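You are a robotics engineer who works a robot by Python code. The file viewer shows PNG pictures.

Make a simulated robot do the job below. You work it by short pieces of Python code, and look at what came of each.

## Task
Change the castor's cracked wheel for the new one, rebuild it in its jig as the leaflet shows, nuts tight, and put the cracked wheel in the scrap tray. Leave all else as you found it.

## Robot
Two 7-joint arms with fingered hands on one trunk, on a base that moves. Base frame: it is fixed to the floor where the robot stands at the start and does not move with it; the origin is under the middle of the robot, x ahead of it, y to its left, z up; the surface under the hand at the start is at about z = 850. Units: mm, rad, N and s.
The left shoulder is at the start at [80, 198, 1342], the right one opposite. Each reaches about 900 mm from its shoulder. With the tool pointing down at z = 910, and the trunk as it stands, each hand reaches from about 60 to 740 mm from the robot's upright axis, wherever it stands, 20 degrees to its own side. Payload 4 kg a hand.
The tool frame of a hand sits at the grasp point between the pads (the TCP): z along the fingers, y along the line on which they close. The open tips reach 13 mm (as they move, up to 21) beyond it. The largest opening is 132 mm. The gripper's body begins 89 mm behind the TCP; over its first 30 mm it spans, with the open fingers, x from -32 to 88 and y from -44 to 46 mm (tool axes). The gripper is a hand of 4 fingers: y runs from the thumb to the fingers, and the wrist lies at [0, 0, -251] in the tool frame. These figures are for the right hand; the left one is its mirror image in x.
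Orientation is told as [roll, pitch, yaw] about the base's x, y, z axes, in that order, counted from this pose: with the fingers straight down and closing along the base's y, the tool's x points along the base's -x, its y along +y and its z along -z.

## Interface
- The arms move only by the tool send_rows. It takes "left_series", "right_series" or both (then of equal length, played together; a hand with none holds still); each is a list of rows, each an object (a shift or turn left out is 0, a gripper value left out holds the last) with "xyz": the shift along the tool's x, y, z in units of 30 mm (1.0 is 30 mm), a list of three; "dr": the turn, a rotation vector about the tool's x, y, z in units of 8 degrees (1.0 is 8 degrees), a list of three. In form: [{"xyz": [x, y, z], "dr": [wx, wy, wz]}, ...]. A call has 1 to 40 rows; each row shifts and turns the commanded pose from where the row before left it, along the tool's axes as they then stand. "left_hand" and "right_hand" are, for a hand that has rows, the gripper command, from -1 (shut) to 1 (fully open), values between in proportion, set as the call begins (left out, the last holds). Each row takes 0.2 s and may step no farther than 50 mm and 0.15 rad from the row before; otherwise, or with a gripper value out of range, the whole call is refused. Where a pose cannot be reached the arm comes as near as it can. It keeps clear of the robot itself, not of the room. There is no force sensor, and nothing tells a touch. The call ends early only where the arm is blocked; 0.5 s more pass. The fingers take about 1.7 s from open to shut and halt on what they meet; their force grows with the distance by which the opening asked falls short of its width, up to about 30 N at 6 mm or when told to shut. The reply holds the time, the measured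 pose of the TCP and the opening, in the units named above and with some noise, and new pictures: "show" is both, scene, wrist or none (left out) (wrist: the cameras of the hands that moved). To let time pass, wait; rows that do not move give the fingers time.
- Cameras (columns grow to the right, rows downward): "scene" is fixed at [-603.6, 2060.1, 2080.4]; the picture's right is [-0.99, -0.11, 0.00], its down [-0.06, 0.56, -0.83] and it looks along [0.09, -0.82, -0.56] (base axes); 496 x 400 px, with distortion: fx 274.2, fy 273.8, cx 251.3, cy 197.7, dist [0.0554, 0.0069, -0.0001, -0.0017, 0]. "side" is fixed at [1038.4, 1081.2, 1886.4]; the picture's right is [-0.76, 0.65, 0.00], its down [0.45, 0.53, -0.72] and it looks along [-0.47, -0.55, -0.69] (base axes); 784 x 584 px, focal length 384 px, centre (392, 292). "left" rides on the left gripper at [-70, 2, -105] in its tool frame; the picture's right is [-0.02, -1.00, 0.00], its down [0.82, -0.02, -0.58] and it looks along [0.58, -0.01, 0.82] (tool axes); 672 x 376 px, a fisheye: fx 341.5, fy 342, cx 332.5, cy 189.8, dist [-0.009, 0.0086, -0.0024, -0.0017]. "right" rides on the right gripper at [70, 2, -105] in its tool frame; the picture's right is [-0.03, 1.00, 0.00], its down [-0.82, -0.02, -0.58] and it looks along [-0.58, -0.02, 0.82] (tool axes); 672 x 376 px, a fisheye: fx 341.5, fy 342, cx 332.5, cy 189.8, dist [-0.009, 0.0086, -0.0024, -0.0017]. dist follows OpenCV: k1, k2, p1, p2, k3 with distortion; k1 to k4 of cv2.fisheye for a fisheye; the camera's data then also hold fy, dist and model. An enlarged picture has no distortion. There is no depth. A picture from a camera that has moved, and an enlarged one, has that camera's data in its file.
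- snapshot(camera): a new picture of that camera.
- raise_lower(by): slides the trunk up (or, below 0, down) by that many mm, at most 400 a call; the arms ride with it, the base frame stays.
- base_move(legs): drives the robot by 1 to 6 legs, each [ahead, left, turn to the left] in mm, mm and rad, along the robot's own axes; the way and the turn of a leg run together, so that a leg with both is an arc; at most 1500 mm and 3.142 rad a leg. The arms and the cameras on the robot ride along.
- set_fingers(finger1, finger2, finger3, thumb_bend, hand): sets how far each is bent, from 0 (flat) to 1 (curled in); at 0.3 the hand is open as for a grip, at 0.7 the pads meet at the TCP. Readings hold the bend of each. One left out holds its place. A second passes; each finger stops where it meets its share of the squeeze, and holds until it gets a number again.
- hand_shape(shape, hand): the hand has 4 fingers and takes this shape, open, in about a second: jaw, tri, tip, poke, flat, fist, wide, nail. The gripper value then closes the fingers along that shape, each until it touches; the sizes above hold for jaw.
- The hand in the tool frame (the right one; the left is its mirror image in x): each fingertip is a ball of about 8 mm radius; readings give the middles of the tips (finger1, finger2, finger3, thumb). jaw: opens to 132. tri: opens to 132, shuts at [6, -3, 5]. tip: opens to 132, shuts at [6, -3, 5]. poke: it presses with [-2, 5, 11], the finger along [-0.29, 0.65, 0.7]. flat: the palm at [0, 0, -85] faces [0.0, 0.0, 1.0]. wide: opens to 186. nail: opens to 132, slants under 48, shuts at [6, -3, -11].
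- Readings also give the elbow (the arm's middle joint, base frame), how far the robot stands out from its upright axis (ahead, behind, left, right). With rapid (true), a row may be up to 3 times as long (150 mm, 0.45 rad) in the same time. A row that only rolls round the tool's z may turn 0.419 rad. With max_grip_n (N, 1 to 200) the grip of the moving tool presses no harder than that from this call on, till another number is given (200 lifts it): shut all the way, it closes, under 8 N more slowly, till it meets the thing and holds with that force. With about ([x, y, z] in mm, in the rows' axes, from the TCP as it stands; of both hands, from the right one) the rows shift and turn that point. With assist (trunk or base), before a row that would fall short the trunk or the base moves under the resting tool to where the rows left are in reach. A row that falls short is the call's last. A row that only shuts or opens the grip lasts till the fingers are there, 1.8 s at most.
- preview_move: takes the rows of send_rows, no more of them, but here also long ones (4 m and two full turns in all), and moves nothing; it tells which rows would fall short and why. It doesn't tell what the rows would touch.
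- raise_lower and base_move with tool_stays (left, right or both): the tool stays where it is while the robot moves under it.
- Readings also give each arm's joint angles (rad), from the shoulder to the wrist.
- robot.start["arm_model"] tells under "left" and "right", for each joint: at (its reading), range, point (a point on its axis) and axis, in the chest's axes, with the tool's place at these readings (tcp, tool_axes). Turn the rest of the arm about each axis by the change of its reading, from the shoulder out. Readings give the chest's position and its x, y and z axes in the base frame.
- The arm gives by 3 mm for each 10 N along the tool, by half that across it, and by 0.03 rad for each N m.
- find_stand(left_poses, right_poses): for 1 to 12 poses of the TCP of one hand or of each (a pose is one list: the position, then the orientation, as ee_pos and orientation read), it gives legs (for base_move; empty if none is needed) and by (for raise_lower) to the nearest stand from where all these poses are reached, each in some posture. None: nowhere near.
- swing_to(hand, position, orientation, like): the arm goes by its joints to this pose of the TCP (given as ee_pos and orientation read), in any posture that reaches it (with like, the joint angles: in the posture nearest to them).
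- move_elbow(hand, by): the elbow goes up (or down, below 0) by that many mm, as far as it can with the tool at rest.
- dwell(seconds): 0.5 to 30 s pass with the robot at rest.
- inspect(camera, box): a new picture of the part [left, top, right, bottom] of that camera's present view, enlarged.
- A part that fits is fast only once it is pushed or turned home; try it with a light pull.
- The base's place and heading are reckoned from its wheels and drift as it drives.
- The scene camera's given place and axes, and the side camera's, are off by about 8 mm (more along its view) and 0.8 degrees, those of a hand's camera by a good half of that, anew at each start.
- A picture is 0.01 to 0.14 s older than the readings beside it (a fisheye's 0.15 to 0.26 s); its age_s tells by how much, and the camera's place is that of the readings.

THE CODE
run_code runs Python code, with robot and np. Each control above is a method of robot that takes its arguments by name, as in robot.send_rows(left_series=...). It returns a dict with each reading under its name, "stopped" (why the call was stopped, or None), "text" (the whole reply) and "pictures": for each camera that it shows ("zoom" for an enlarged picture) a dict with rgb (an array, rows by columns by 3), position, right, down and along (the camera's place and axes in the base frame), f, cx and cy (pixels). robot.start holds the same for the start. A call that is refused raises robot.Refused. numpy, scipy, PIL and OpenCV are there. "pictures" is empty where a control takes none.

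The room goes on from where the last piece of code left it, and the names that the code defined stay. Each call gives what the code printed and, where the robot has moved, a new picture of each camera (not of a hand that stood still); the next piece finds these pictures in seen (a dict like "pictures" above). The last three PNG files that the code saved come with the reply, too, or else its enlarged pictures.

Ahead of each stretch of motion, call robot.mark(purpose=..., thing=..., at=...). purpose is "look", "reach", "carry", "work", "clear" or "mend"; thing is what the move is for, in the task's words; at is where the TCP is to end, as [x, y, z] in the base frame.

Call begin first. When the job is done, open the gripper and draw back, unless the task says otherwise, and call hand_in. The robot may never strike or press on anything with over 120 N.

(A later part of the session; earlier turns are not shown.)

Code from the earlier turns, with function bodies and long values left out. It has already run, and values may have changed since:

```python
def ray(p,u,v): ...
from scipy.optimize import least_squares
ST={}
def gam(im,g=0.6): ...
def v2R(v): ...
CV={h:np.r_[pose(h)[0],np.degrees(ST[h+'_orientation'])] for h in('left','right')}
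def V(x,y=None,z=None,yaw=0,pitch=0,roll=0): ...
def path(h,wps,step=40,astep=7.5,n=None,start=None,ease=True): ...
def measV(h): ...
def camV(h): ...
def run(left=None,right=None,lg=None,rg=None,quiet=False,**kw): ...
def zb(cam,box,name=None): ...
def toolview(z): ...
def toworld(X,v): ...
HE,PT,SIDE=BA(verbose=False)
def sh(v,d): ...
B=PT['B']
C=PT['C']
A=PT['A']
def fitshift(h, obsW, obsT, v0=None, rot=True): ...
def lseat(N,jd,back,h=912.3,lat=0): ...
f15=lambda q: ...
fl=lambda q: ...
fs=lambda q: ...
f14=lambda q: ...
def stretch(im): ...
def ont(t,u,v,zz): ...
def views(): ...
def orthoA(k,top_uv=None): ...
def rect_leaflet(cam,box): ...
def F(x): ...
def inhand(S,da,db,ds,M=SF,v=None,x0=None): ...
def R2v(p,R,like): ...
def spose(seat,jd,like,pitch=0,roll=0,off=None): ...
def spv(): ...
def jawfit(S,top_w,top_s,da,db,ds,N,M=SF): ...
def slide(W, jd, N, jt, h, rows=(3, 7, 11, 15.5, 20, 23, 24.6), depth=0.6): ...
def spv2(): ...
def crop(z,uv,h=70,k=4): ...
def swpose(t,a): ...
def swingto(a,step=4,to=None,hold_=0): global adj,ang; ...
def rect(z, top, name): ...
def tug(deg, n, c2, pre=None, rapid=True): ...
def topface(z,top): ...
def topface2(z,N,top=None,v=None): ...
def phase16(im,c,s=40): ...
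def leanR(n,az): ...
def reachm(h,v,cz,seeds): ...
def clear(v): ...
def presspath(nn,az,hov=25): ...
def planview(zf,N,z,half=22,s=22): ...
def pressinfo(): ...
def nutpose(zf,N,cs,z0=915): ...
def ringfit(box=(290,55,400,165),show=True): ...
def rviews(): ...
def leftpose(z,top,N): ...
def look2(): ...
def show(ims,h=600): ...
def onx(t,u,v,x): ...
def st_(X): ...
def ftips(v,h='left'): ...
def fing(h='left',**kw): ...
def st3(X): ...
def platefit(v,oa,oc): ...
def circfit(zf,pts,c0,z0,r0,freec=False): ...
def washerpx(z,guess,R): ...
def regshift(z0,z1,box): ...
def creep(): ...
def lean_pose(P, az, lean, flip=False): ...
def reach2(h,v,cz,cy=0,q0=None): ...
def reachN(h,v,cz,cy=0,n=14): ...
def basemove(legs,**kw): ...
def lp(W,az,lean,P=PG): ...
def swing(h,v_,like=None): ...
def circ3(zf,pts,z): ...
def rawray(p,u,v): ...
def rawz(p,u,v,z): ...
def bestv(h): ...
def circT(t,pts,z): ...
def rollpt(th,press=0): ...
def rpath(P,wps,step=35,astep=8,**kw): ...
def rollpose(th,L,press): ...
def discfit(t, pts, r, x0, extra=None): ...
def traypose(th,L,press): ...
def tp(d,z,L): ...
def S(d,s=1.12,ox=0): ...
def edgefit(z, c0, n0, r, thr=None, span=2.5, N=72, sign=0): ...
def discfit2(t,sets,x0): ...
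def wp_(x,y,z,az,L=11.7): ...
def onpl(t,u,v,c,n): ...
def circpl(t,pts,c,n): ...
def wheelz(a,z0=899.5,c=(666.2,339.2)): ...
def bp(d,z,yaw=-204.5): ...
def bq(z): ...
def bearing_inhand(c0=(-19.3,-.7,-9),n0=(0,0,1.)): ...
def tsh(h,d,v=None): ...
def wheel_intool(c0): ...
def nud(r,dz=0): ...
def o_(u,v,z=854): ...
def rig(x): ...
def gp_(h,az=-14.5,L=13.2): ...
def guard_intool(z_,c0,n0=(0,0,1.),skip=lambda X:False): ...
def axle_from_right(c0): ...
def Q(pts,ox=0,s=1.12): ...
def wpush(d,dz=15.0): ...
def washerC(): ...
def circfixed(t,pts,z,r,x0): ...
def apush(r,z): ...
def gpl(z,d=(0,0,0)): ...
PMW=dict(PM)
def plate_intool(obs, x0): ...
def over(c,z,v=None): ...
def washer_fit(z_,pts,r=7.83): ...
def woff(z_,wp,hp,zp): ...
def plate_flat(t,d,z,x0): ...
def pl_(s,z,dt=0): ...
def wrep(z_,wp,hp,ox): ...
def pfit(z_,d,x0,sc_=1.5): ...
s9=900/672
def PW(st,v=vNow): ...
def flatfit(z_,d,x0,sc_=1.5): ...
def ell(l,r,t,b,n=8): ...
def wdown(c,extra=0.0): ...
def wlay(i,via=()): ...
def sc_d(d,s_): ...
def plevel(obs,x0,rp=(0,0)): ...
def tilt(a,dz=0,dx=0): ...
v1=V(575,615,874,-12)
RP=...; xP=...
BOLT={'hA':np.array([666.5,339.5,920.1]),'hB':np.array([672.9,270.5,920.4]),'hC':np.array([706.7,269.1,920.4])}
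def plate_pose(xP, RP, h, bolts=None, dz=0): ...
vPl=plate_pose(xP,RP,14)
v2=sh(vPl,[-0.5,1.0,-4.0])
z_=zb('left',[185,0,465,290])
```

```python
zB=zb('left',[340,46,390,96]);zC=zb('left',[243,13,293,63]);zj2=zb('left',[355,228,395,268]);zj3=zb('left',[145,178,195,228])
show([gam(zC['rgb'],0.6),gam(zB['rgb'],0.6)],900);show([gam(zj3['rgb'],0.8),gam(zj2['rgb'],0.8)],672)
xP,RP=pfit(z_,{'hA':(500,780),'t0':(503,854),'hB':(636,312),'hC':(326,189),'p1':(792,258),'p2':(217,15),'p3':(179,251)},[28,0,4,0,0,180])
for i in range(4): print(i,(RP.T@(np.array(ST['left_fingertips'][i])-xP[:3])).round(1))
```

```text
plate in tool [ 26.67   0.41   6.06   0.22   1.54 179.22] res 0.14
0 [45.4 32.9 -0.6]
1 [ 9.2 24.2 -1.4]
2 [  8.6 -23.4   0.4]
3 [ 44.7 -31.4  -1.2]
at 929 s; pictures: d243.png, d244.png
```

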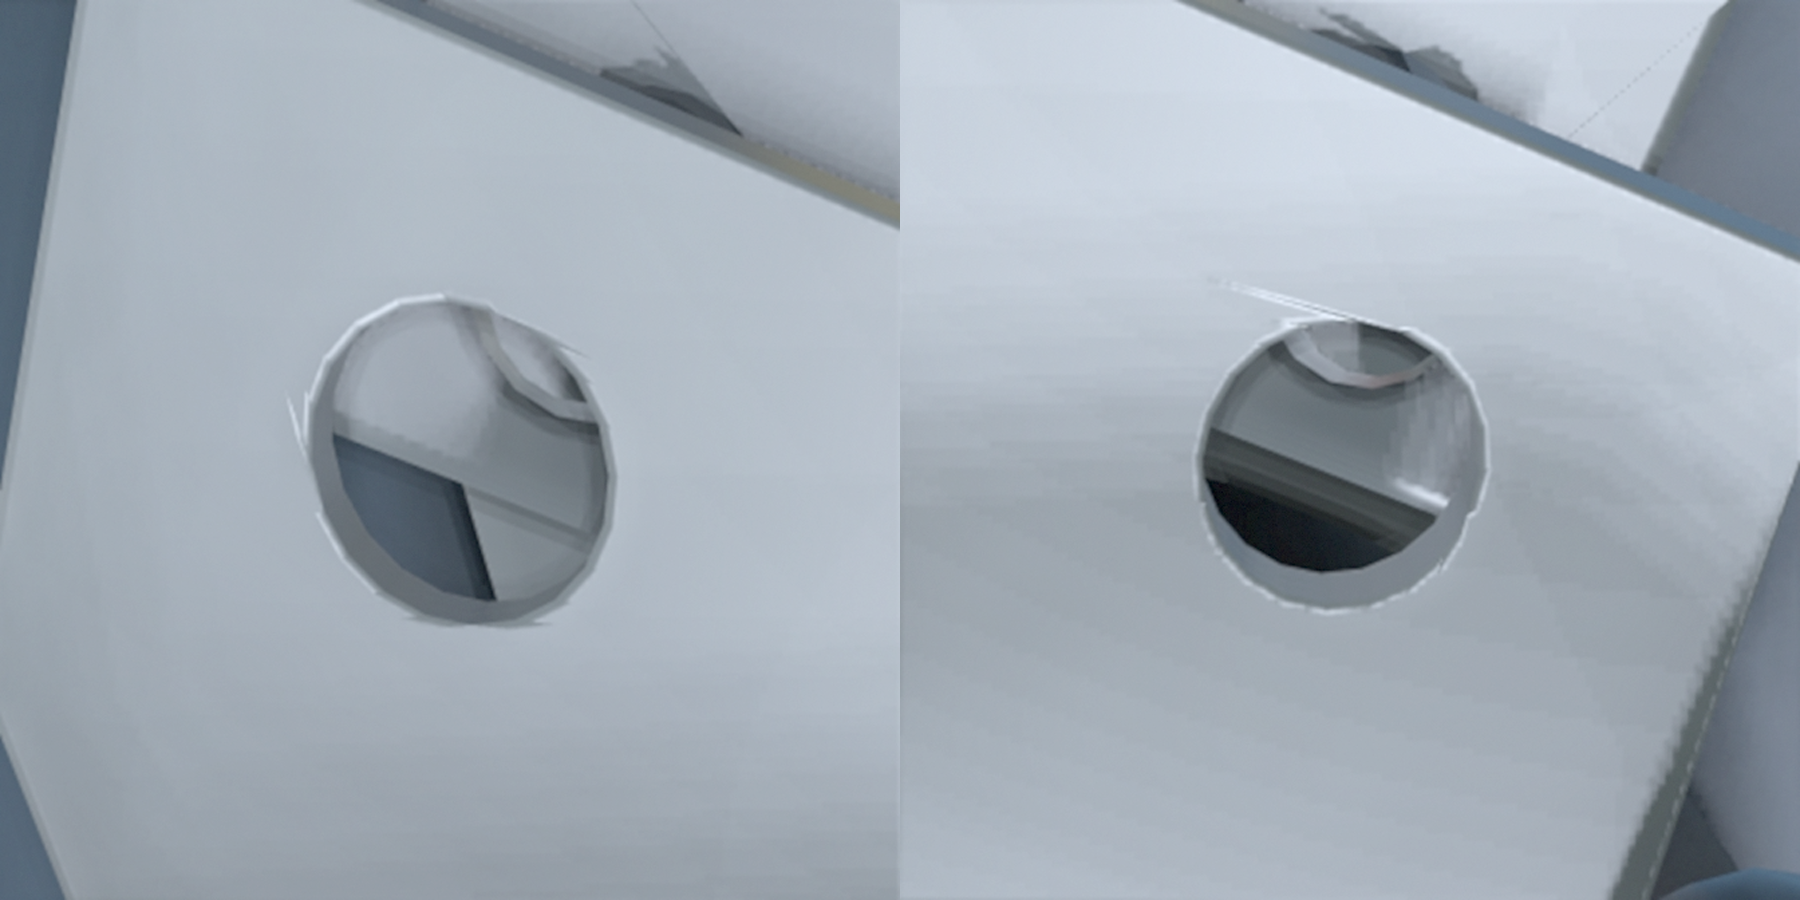

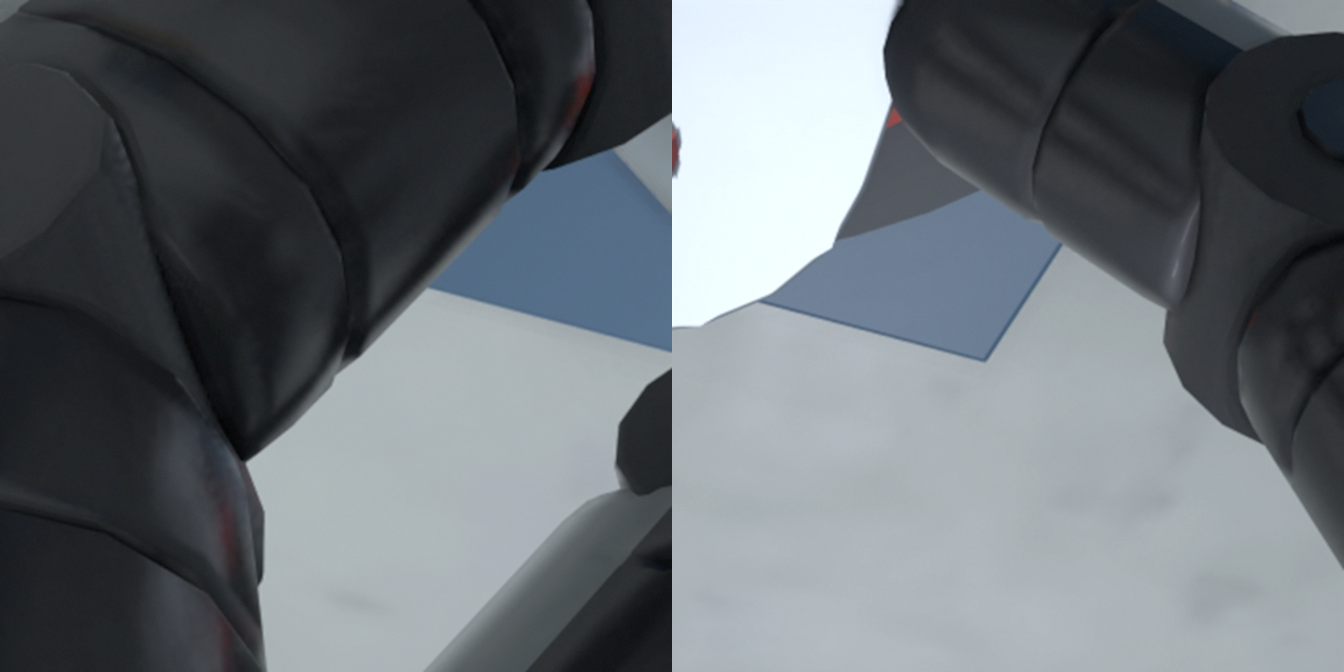

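```python
zg=zb('left',[250,125,410,215]);show([zg['rgb']],1008)
def castfit(items,v0=None,rb=4.0,verbose=True):
    # items: (view,'rim',name,pts) | (view,'pt',name,uv) | (view,'circ',(X,r),pts)
    v0=np.r_[CV['left'][:3]+[1,0.5,2],(measV('left')[3:]+camV('left')[3:])/2] if v0 is None else v0
    def f(v):
        R=v2R(v);E=[]
        for z,kind,k_,pts in items:
            t=toolview(z);c=v[:3]+R@t['position']
            if kind=='pt':
                E+=list(np.cross(PT[k_]-c,R@ray(t,*pts))/0.5)
            else:
                X,r,sg=(PT[k_]-[0,0,0.5],v[6],0.1) if kind=='rim' else k_
                for uv in pts:
                    d=R@ray(t,*uv);p=c+d*(X[2]-c[2])/d[2];E.append((np.linalg.norm(p[:2]-X[:2])-r)/sg)
        return np.r_[E,(v[:3]-v0[:3])/3,(v[3:6]-v0[3:6])/[0.15,0.15,0.5],(v[6]-rb)/0.1]
    s=least_squares(f,np.r_[v0,rb]);v=s.x[:6]
    if verbose: print('pose',v.round(2),'d',(v-CV['left']).round(2),'r',s.x[6].round(2),'res',s.fun[:-7].round(1))
    return v
def holeoff(v):
    for k_ in 'ABC': print(k_,(toworld(xP[:3]+RP@PMW['h'+k_],v)-PT[k_]).round(2),end=' ')
    print()
sp=lambda pts,s_,ox=0:[((u-ox)/s_,v/s_) for u,v in pts]
itB=(zB,'rim','B',sp([(1285,341),(1299,362),(1335,383),(1372,389),(1410,381),(1437,360)],s9,900))
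itC=(zC,'rim','C',sp([(481,320),(492,358),(519,393),(556,416),(597,423)],s9))
vv=castfit([itB,itC,(zj2,'pt','j2',(986-672,361))]);holeoff(vv)
```

```text
pose [675.19 316.96 939.11  -0.43   1.4  -72.86] d [ 1.54  2.39  3.44 -0.08 -0.28  0.27] r 3.88 res [-0.7  0.3  0.1  0.2  0.4 -1.2 -1.3  0.4  0.7  0.3 -0.5  1.1  0.4 -0.2]
A [ 1.17  3.23 13.62] B [ 1.24  2.87 13.48] C [ 1.5   2.89 13.46]
at 929 s; pictures: d245.png
```

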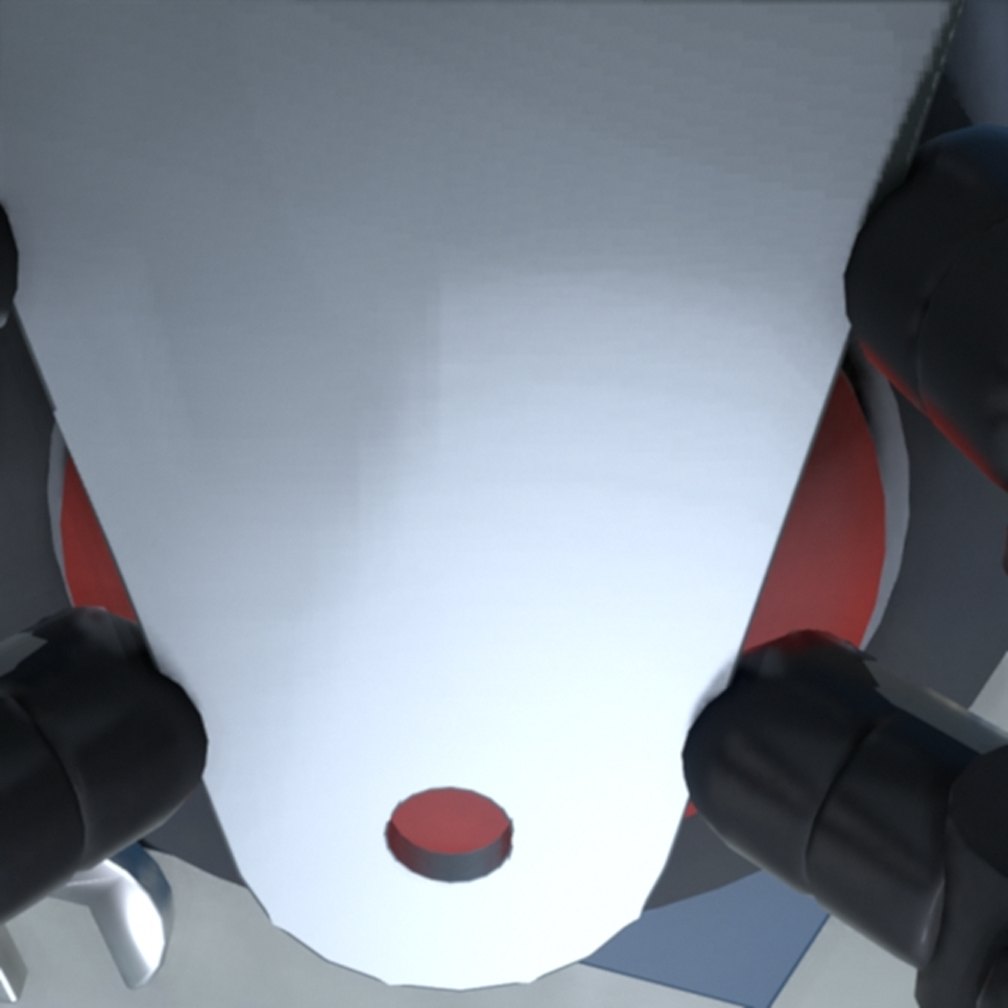

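```python
def circw(z,v,pts,zz):
    t=toolview(z);R=v2R(v);c=v[:3]+R@t['position'];P=np.array([c+(R@ray(t,*uv))*(zz-c[2])/(R@ray(t,*uv))[2] for uv in pts])[:,:2]
    s=np.linalg.lstsq(np.c_[2*P,np.ones(len(P))],(P**2).sum(1),rcond=None)[0];return s[:2].round(2),np.sqrt(s[2]+s[:2]@s[:2]).round(2)
print('guard',circw(zg,vv,sp([(66,455),(61,510),(65,575),(842,372),(868,430),(885,510),(880,585),(862,640),(697,810)],1.5),901.5))
print('hub',circw(zg,vv,sp([(52,440),(48,500),(57,565),(888,385),(909,470),(905,540),(885,610)],1.5),899.5))
v0_=CV['left'].copy();v1=sh(v0_,[-1.3,-2.9,-8.0])
run(left=[sh(v0_,[-0.8,-1.8,-2.5]),sh(v0_,[-1.3,-2.9,-6]),v1,v1,v1])
def holeviews():
    zs=[zb('left',[243,13,293,63]),zb('left',[340,46,390,96]),zb('left',[300,202,340,242])]
    show([gam(z['rgb'],0.6) for z in zs],620);return zs
zC,zB,zA=holeviews()
zj2=zb('left',[355,228,395,268]);z_=zb('left',[185,0,465,290]);show([z_['rgb'],zj2['rgb']],900)
```

```text
guard (array([666.69, 341.09]), np.float64(34.35))
hub (array([666.71, 339.62]), np.float64(35.95))
930.5 l cmd [672.4 311.7 927.7  -0.3   1.7 -73.1] err [ 0.25  0.23  1.73 -0.22 -0.13  0.25] camerr [ 1.43 -1.03  1.27 -0.23 -0.22  0.43] w 48.9 q [0.3, -0.442, 1.648, 0.801, 1.121, -2.702, 1.141] chestz 1263.0
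at 931 s; pictures: scene, left, side, d246.png, d247.png
```

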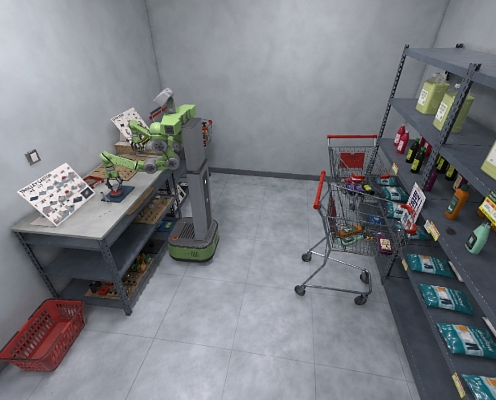

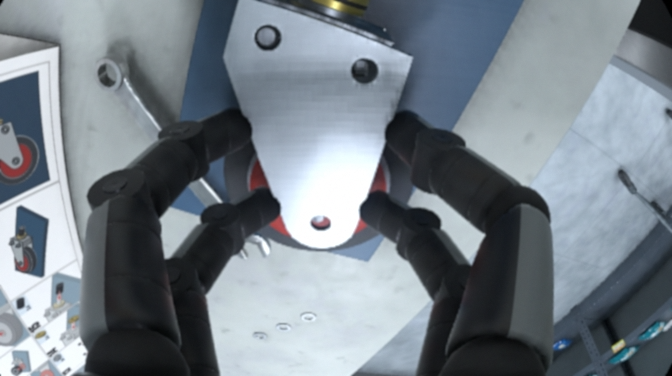

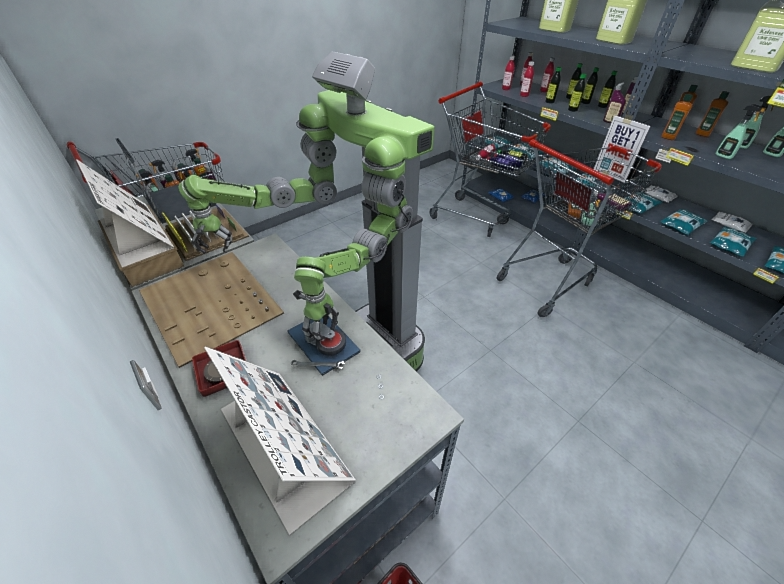

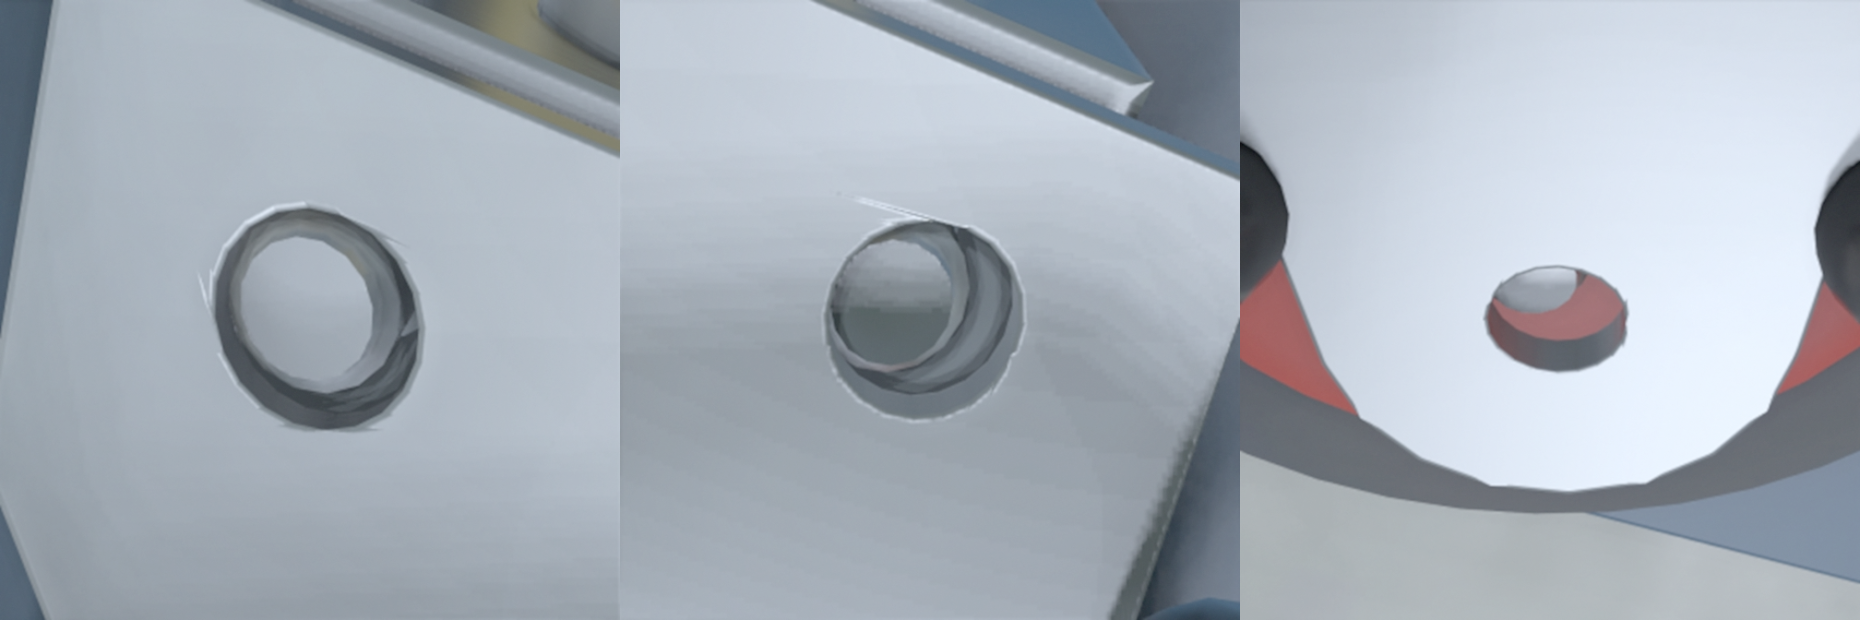

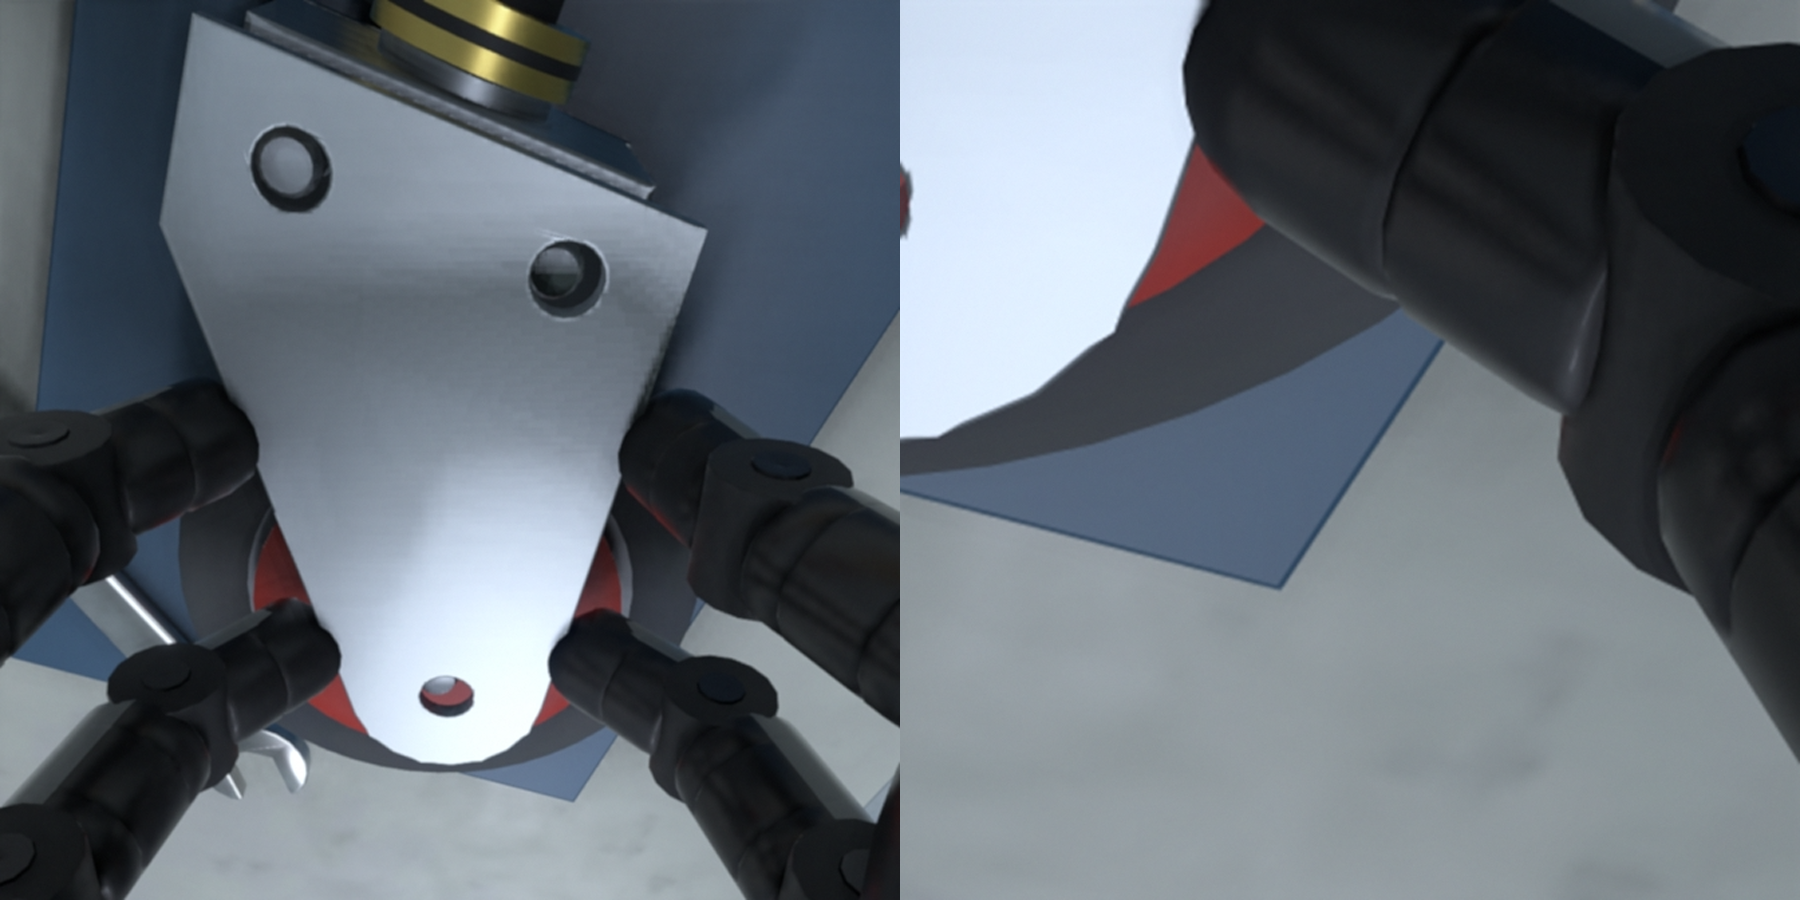

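```python
s6=620/672
def boltoff(zs,holes,bolts,gs=(4.5,5.5,6.5)):
    n=RP[:,2]
    def hit(z,uv,g):
        t=toolview(z);d=ray(t,uv[0]/s6,uv[1]/s6);p0=xP[:3]-n*g;return RP.T@(t['position']+d*((p0-t['position'])@n)/(d@n)-xP[:3])
    H=[hit(z,h,0) for z,h in zip(zs,holes)];print('holes',[h[:2].round(2) for h in H])
    for g in gs:
        Bs=[hit(z,b,g) for z,b in zip(zs,bolts)];print(g,'bolt-hole (s,t) C,B,A',[(b-h)[:2].round(2) for b,h in zip(Bs,H)])
boltoff([zC,zB,zA],[(318.5,316.5),(305.5,320),(317,319)],[(308,309),(274,303),(296,288)])
PT['_B']=PT['B'];vv=castfit([(zC,'pt','C',(308/s6,309/s6)),(zB,'pt','B',(274/s6,303/s6)),(zj2,'pt','j2',(381/s9,589/s9))]);holeoff(vv)
```

```text
holes [array([79.73, 16.74]), array([ 67.97, -15.15]), array([-0.14, -0.19])]
4.5 bolt-hole (s,t) C,B,A [array([-0.59,  1.28]), array([-0.58,  1.14]), array([-1.37,  1.53])]
5.5 bolt-hole (s,t) C,B,A [array([-0.78,  1.47]), array([-0.88,  1.05]), array([-2.27,  1.58])]
6.5 bolt-hole (s,t) C,B,A [array([-0.98,  1.67]), array([-1.18,  0.96]), array([-3.17,  1.62])]
pose [672.87 313.25 929.85  -0.58   1.51 -72.8 ] d [ 0.52  1.57  2.18 -0.23 -0.17  0.33] r 4.0 res [ 0.  -0.1 -0.  -0.   0.1  0.  -0.  -0.  -0. ]
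A [-1.2  -0.5   4.41] B [-1.05 -0.85  4.18] C [-0.79 -0.79  4.05]
at 931 s; pictures: none, as the robot has not moved
```

```python
print(CV['left'], ST['time_s'])
v1=sh(CV['left'],[0.9,1.0,0])
run(left=[v1,v1,v1])
zC,zB,zA=holeviews()
```

```text
[672.351 311.674 927.667  -0.348   1.678 -73.135] 930.5
931.2 l cmd [673.3 312.7 927.7  -0.3   1.7 -73.1] err [ 2.75 -1.07  1.83 -0.22 -0.13  0.25] camerr [ 2.57 -1.24  2.17 -0.14 -0.22  0.36] w 48.9 q [0.298, -0.431, 1.644, 0.794, 1.119, -2.698, 1.141] chestz 1263.0
at 931 s; pictures: scene, side, d248.png
```

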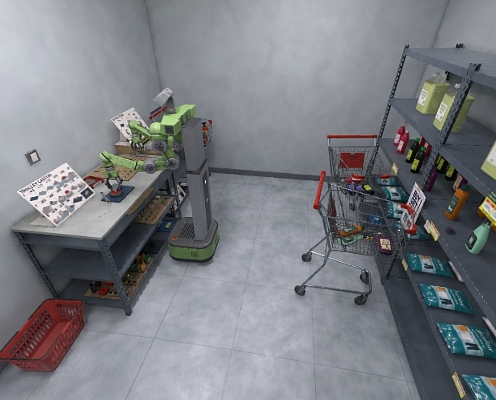

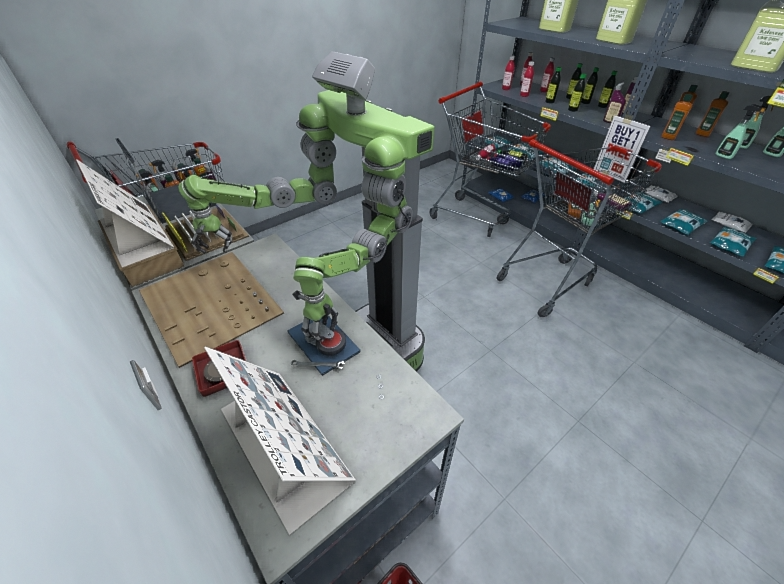

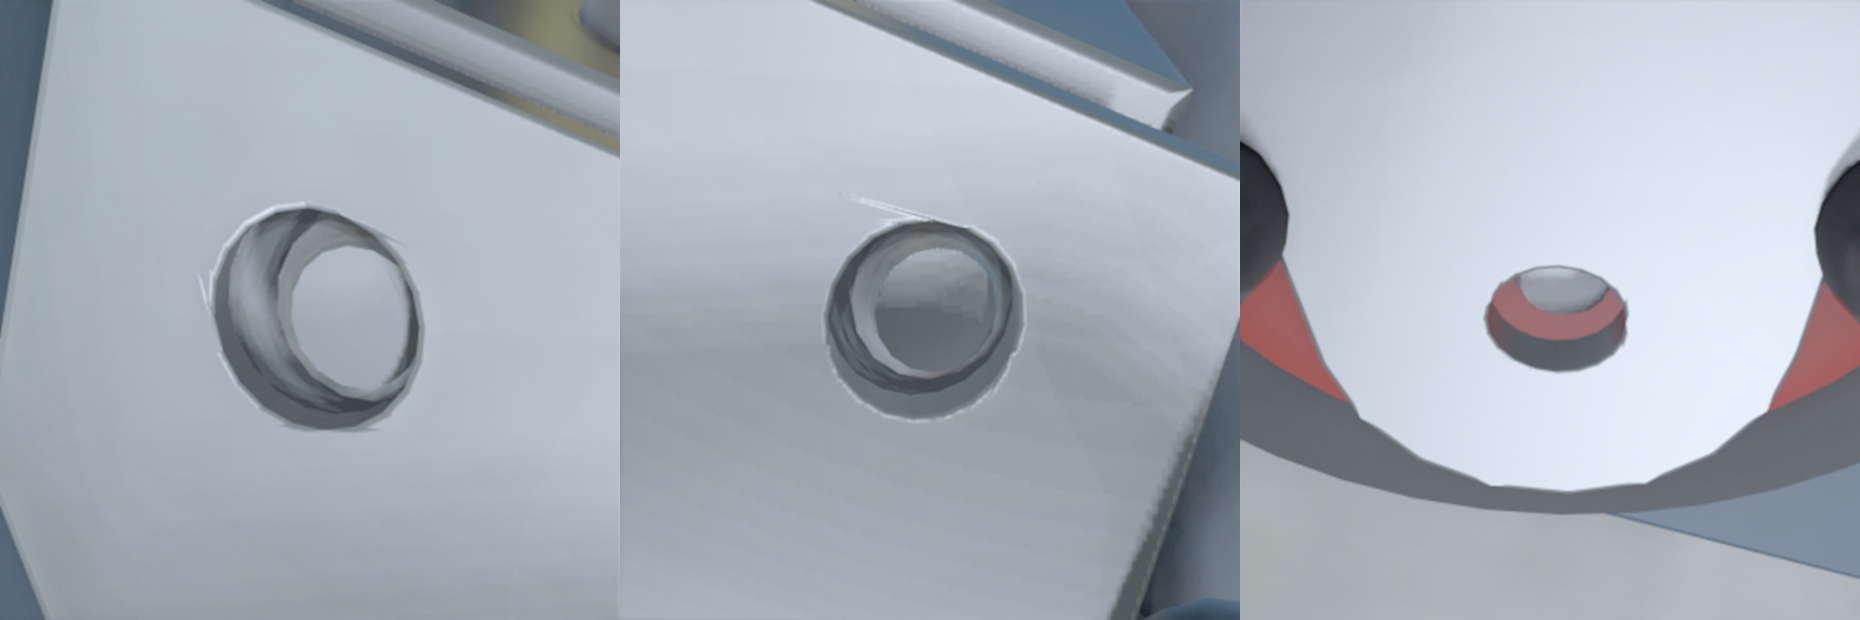

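```python
boltoff([zC,zB,zA],[(318.5,316.5),(305.5,320),(317,319)],[(356,319),(317,312),(324,290)],gs=(4.0,4.5,5.0))
```

```text
holes [array([79.73, 16.74]), array([ 67.97, -15.15]), array([-0.14, -0.19])]
4.0 bolt-hole (s,t) C,B,A [array([-0.88, -0.95]), array([-0.83, -0.94]), array([-1.07, -0.35])]
4.5 bolt-hole (s,t) C,B,A [array([-0.97, -0.86]), array([-0.98, -0.99]), array([-1.52, -0.33])]
5.0 bolt-hole (s,t) C,B,A [array([-1.07, -0.77]), array([-1.13, -1.04]), array([-1.97, -0.32])]
at 931 s; pictures: none, as the robot has not moved
```

```python
v1=sh(CV['left'],[-0.55,0.75,0])
run(left=[v1,v1,v1])
zC,zB,zA=holeviews()
```

```text
931.9 l cmd [672.7 313.4 927.7  -0.3   1.7 -73.1] err [ 0.9  -0.92  2.13 -0.11 -0.13  0.25] camerr [ 1.39  0.26  2.76 -0.02 -0.22  0.39] w 48.9 q [0.302, -0.435, 1.646, 0.796, 1.119, -2.7, 1.14] chestz 1263.0
at 932 s; pictures: scene, side, d249.png
```

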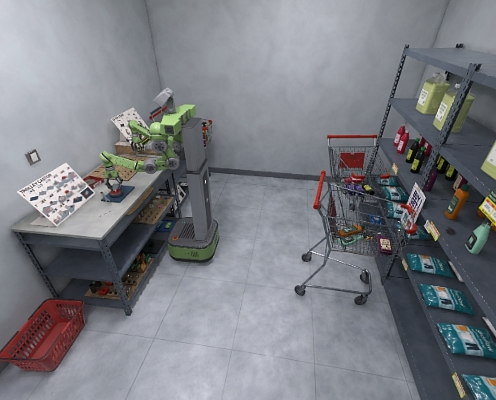

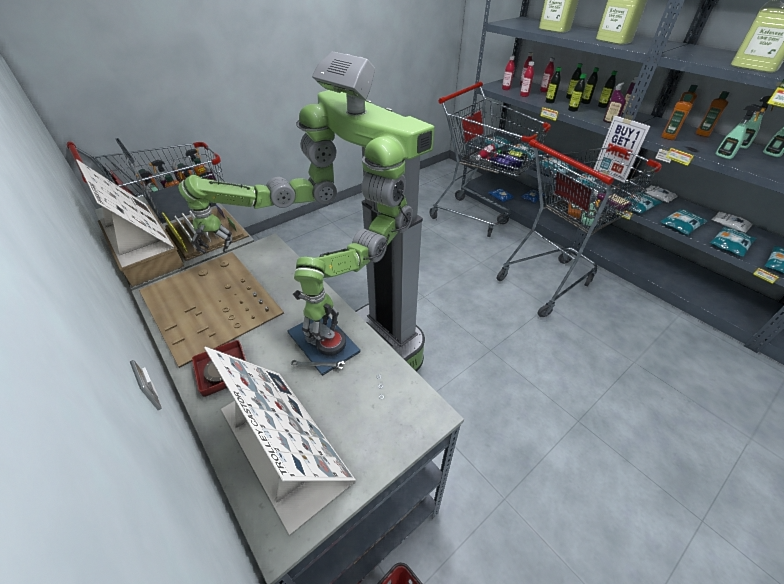

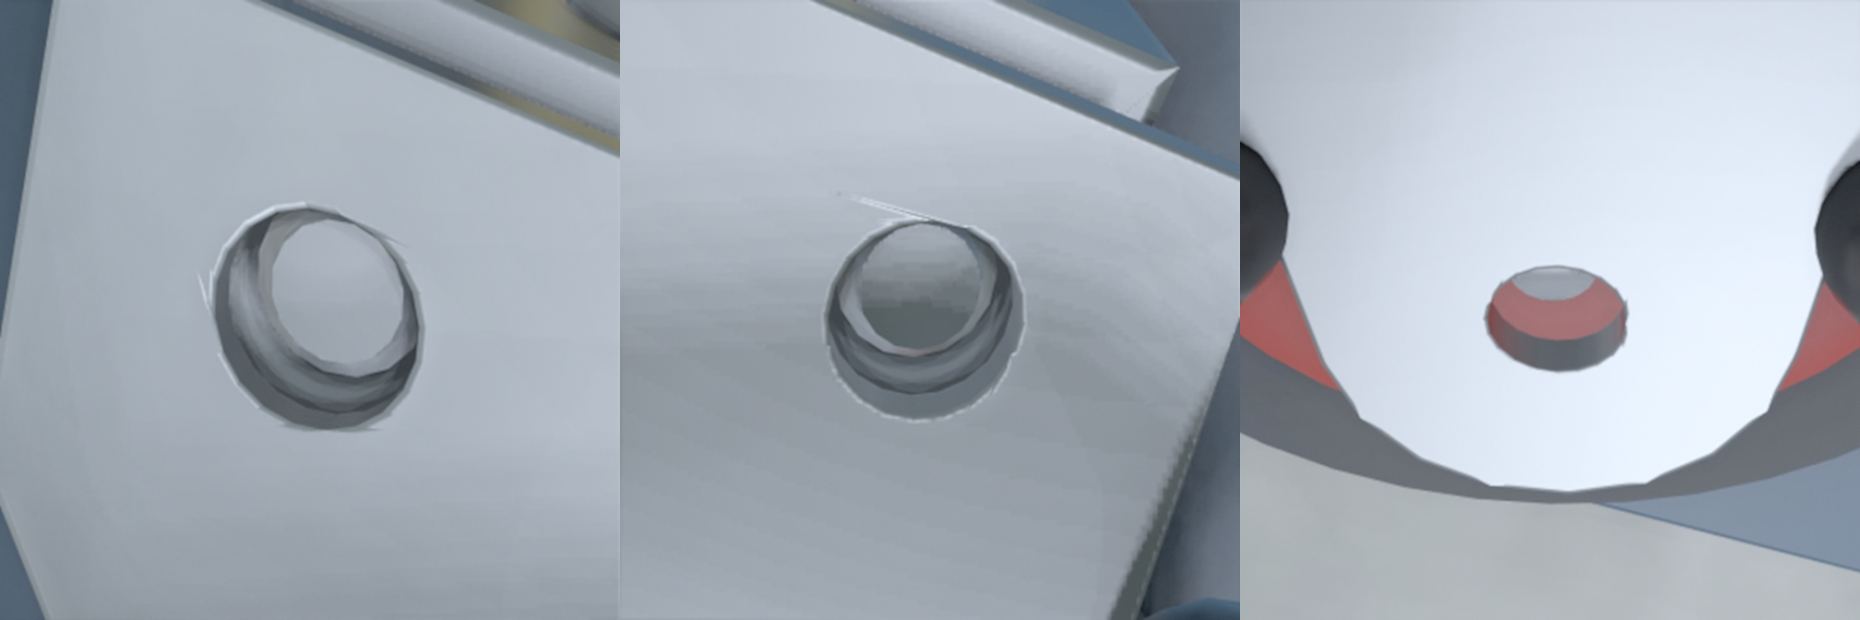

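```python
boltoff([zC,zB,zA],[(318.5,316.5),(305.5,320),(317,319)],[(338,291),(300.5,285.5),(313,277)],gs=(4.0,4.5,5.0,5.5))
```

```text
holes [array([79.73, 16.74]), array([ 67.97, -15.15]), array([-0.14, -0.19])]
4.0 bolt-hole (s,t) C,B,A [array([ 0.27, -0.25]), array([ 0.41, -0.04]), array([0.06, 0.38])]
4.5 bolt-hole (s,t) C,B,A [array([ 0.18, -0.16]), array([ 0.27, -0.09]), array([-0.38,  0.39])]
5.0 bolt-hole (s,t) C,B,A [array([ 0.09, -0.07]), array([ 0.12, -0.14]), array([-0.82,  0.41])]
5.5 bolt-hole (s,t) C,B,A [array([-0.01,  0.02]), array([-0.02, -0.19]), array([-1.27,  0.43])]
at 932 s; pictures: none, as the robot has not moved
```

```python
robot.mark(purpose='carry',thing='upper plate onto the three bolts',at=list(sh(CV['left'],[0,0,-11])[:3].round(1)))
v0_=CV['left'].copy()
run(left=[sh(v0_,[0,0,-1.5]),sh(v0_,[0,0,-3]),sh(v0_,[0,0,-3.6]),sh(v0_,[0,0,-3.6]),sh(v0_,[0,0,-3.6])])
print(ST['left_fingertips'])
zC,zB,zA=holeviews()
```

```text
933.0 l cmd [672.7 313.4 924.1  -0.3   1.7 -73.1] err [ 2.2  -2.72  4.03 -0.11 -0.13  0.25] camerr [ 4.08 -1.99  1.7  -0.01 -0.19  0.4 ] w 48.9 q [0.298, -0.435, 1.634, 0.805, 1.11, -2.69, 1.134] chestz 1263.0
[[-18.3, 33.9, 5.3], [17.8, 24.7, 7.1], [17.8, -22.9, 5.5], [-18.5, -30.4, 6.2]]
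at 933 s; pictures: scene, left, side, d250.png
```

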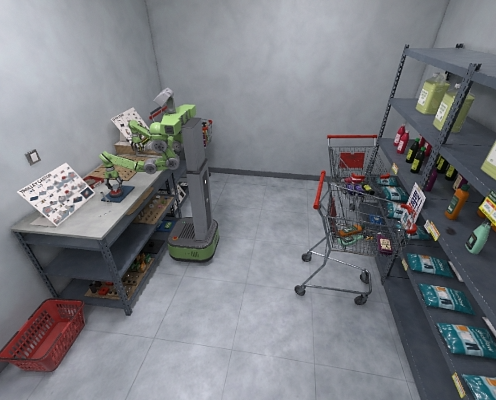

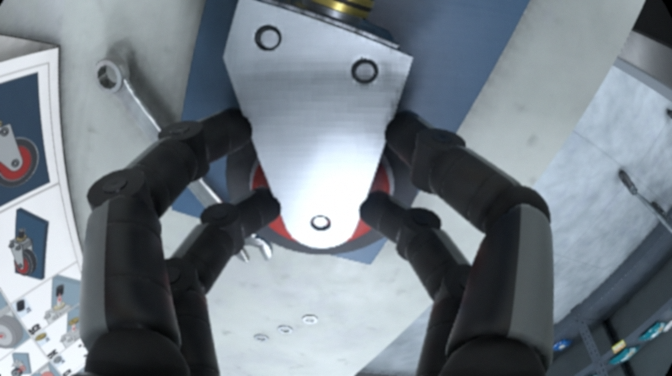

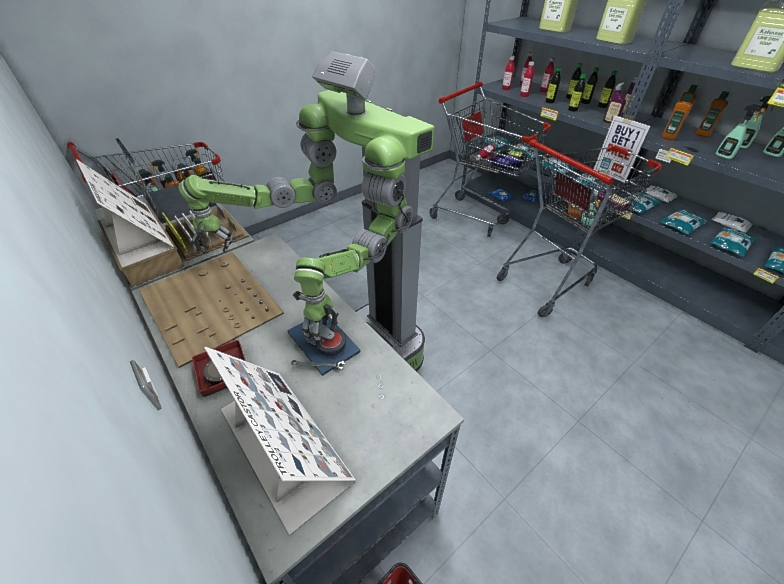

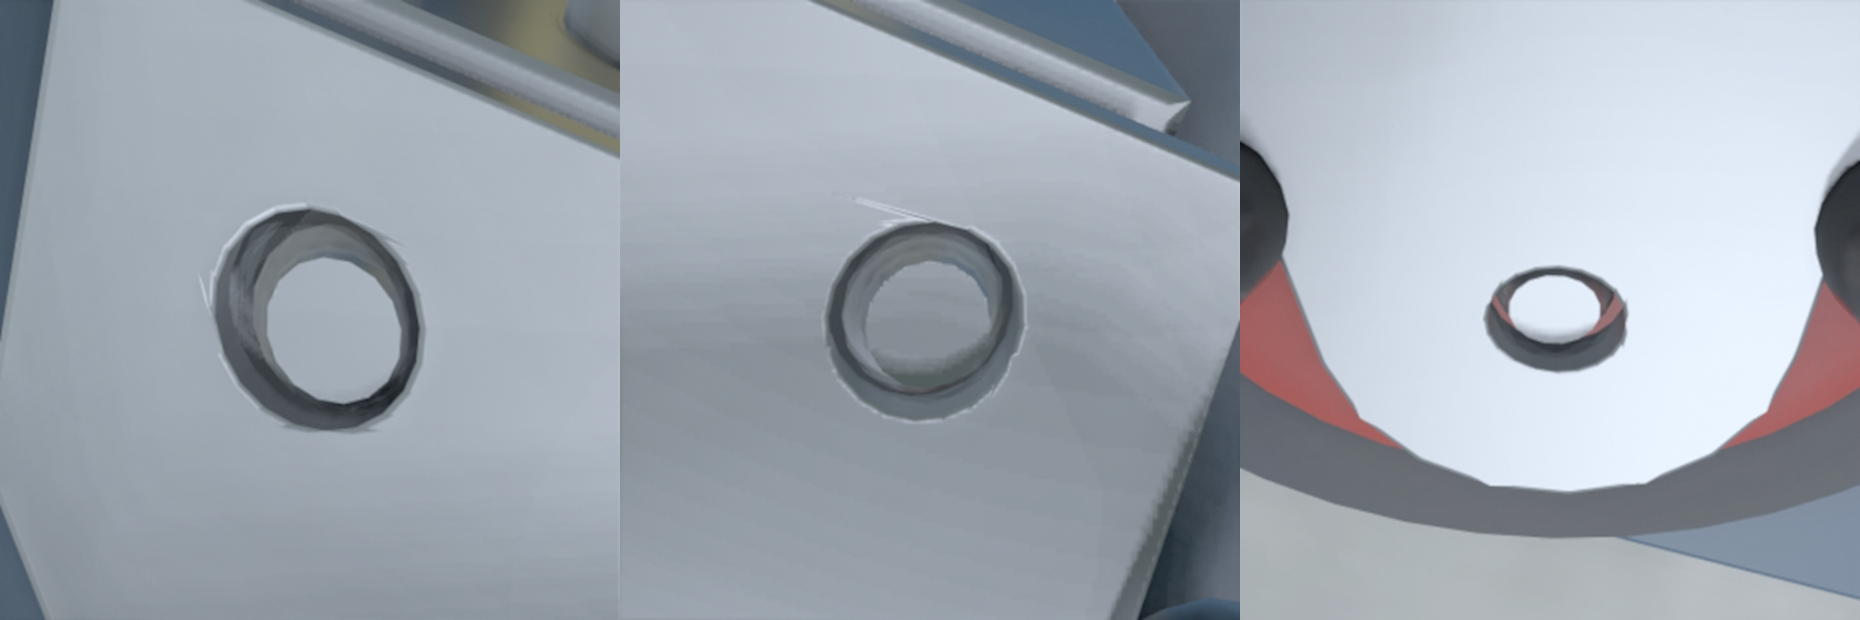

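```python
v0_=sh(CV['left'],[-0.4,0.4,0])
run(left=[sh(v0_,[0,0,-d_]) for d_ in (1,2.5,4.5,6.5,7.8,7.8,7.8)])
print(ST['left_fingertips'])
z_=zb('left',[185,0,465,290]);show([z_['rgb']],900)
```

```text
934.5 l cmd [672.3 313.8 916.3  -0.3   1.7 -73.1] err [ 1.7  -1.22  3.43 -0.11 -0.13  0.25] camerr [ 2.11  0.33  3.41 -0.03 -0.19  0.34] w 48.7 q [0.304, -0.435, 1.602, 0.827, 1.093, -2.669, 1.11] chestz 1263.0
[[-18.3, 33.9, 5.3], [17.8, 24.7, 7.1], [17.8, -22.9, 5.5], [-18.5, -30.4, 6.2]]
at 935 s; pictures: scene, left, side, d251.png
```

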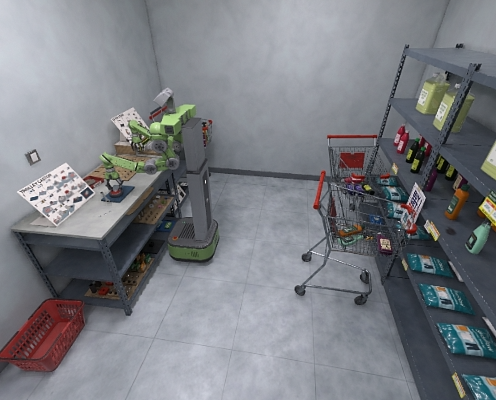

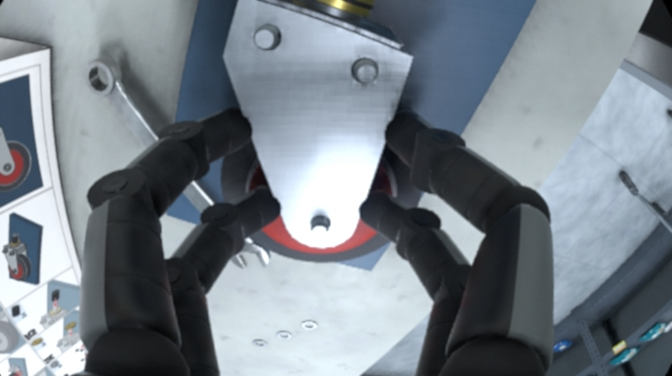

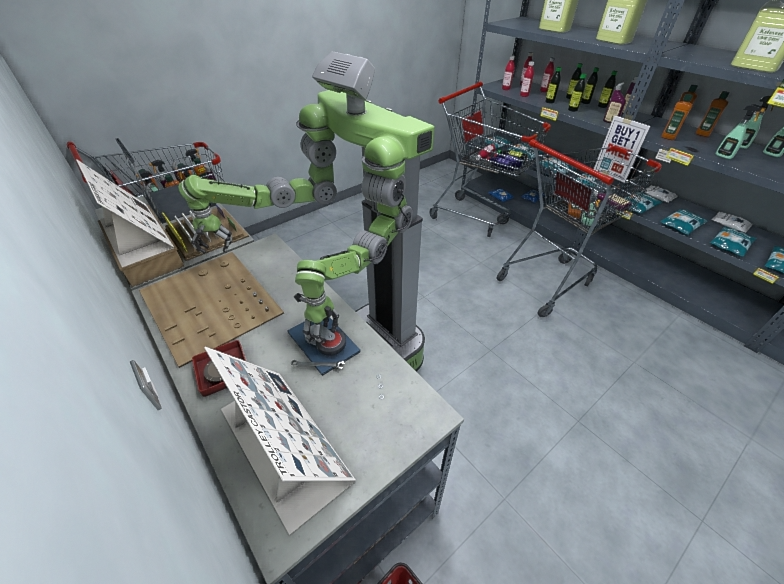

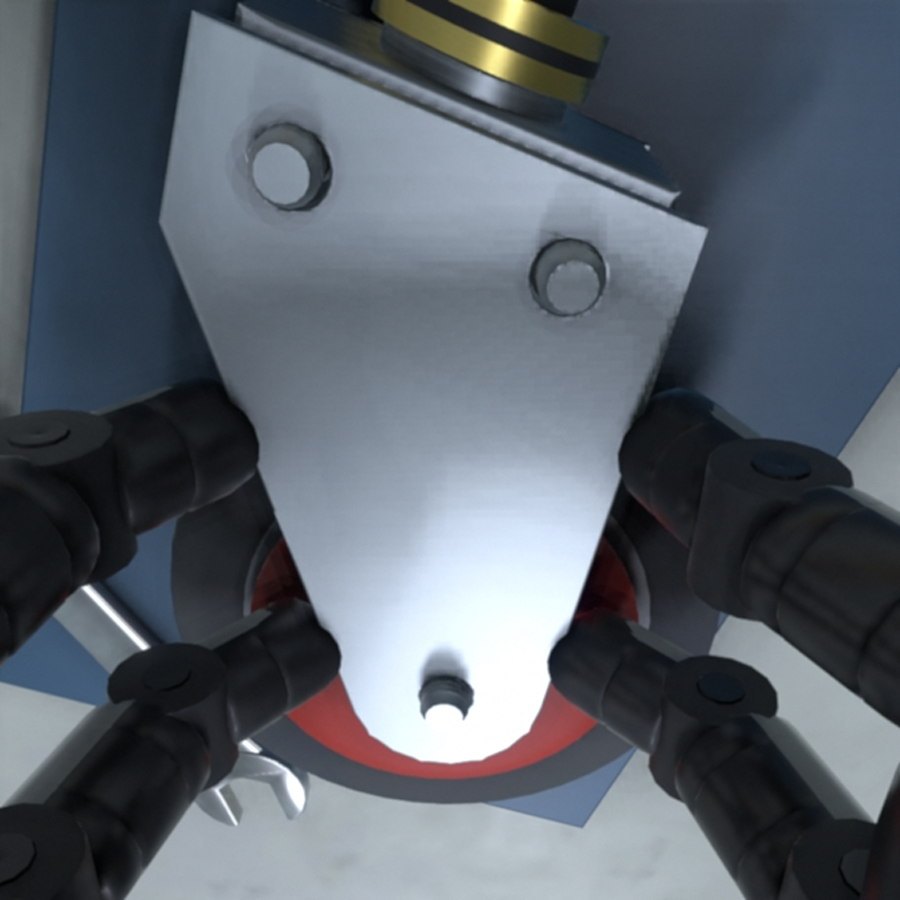

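```python
robot.mark(purpose='clear',thing='upper plate',at=list(sh(CV['left'],[0,0,30])[:3].round(1)))
fing('left',finger1=0.50,thumb_bend=0.51,finger2=0.555,finger3=0.565)
z_=zb('left',[185,0,465,290]);show([z_['rgb']],1008)
```

```text
935.5 left [[-17.9, 41.4, 6.6], [18.2, 32.7, 6.1], [17.1, -31.6, 5.6], [-19.4, -40.5, 6.5]] err [ 1.7 -1.1  3.7 -0.1 -0.1  0.3]
at 936 s; pictures: scene, left, side, d252.png
```

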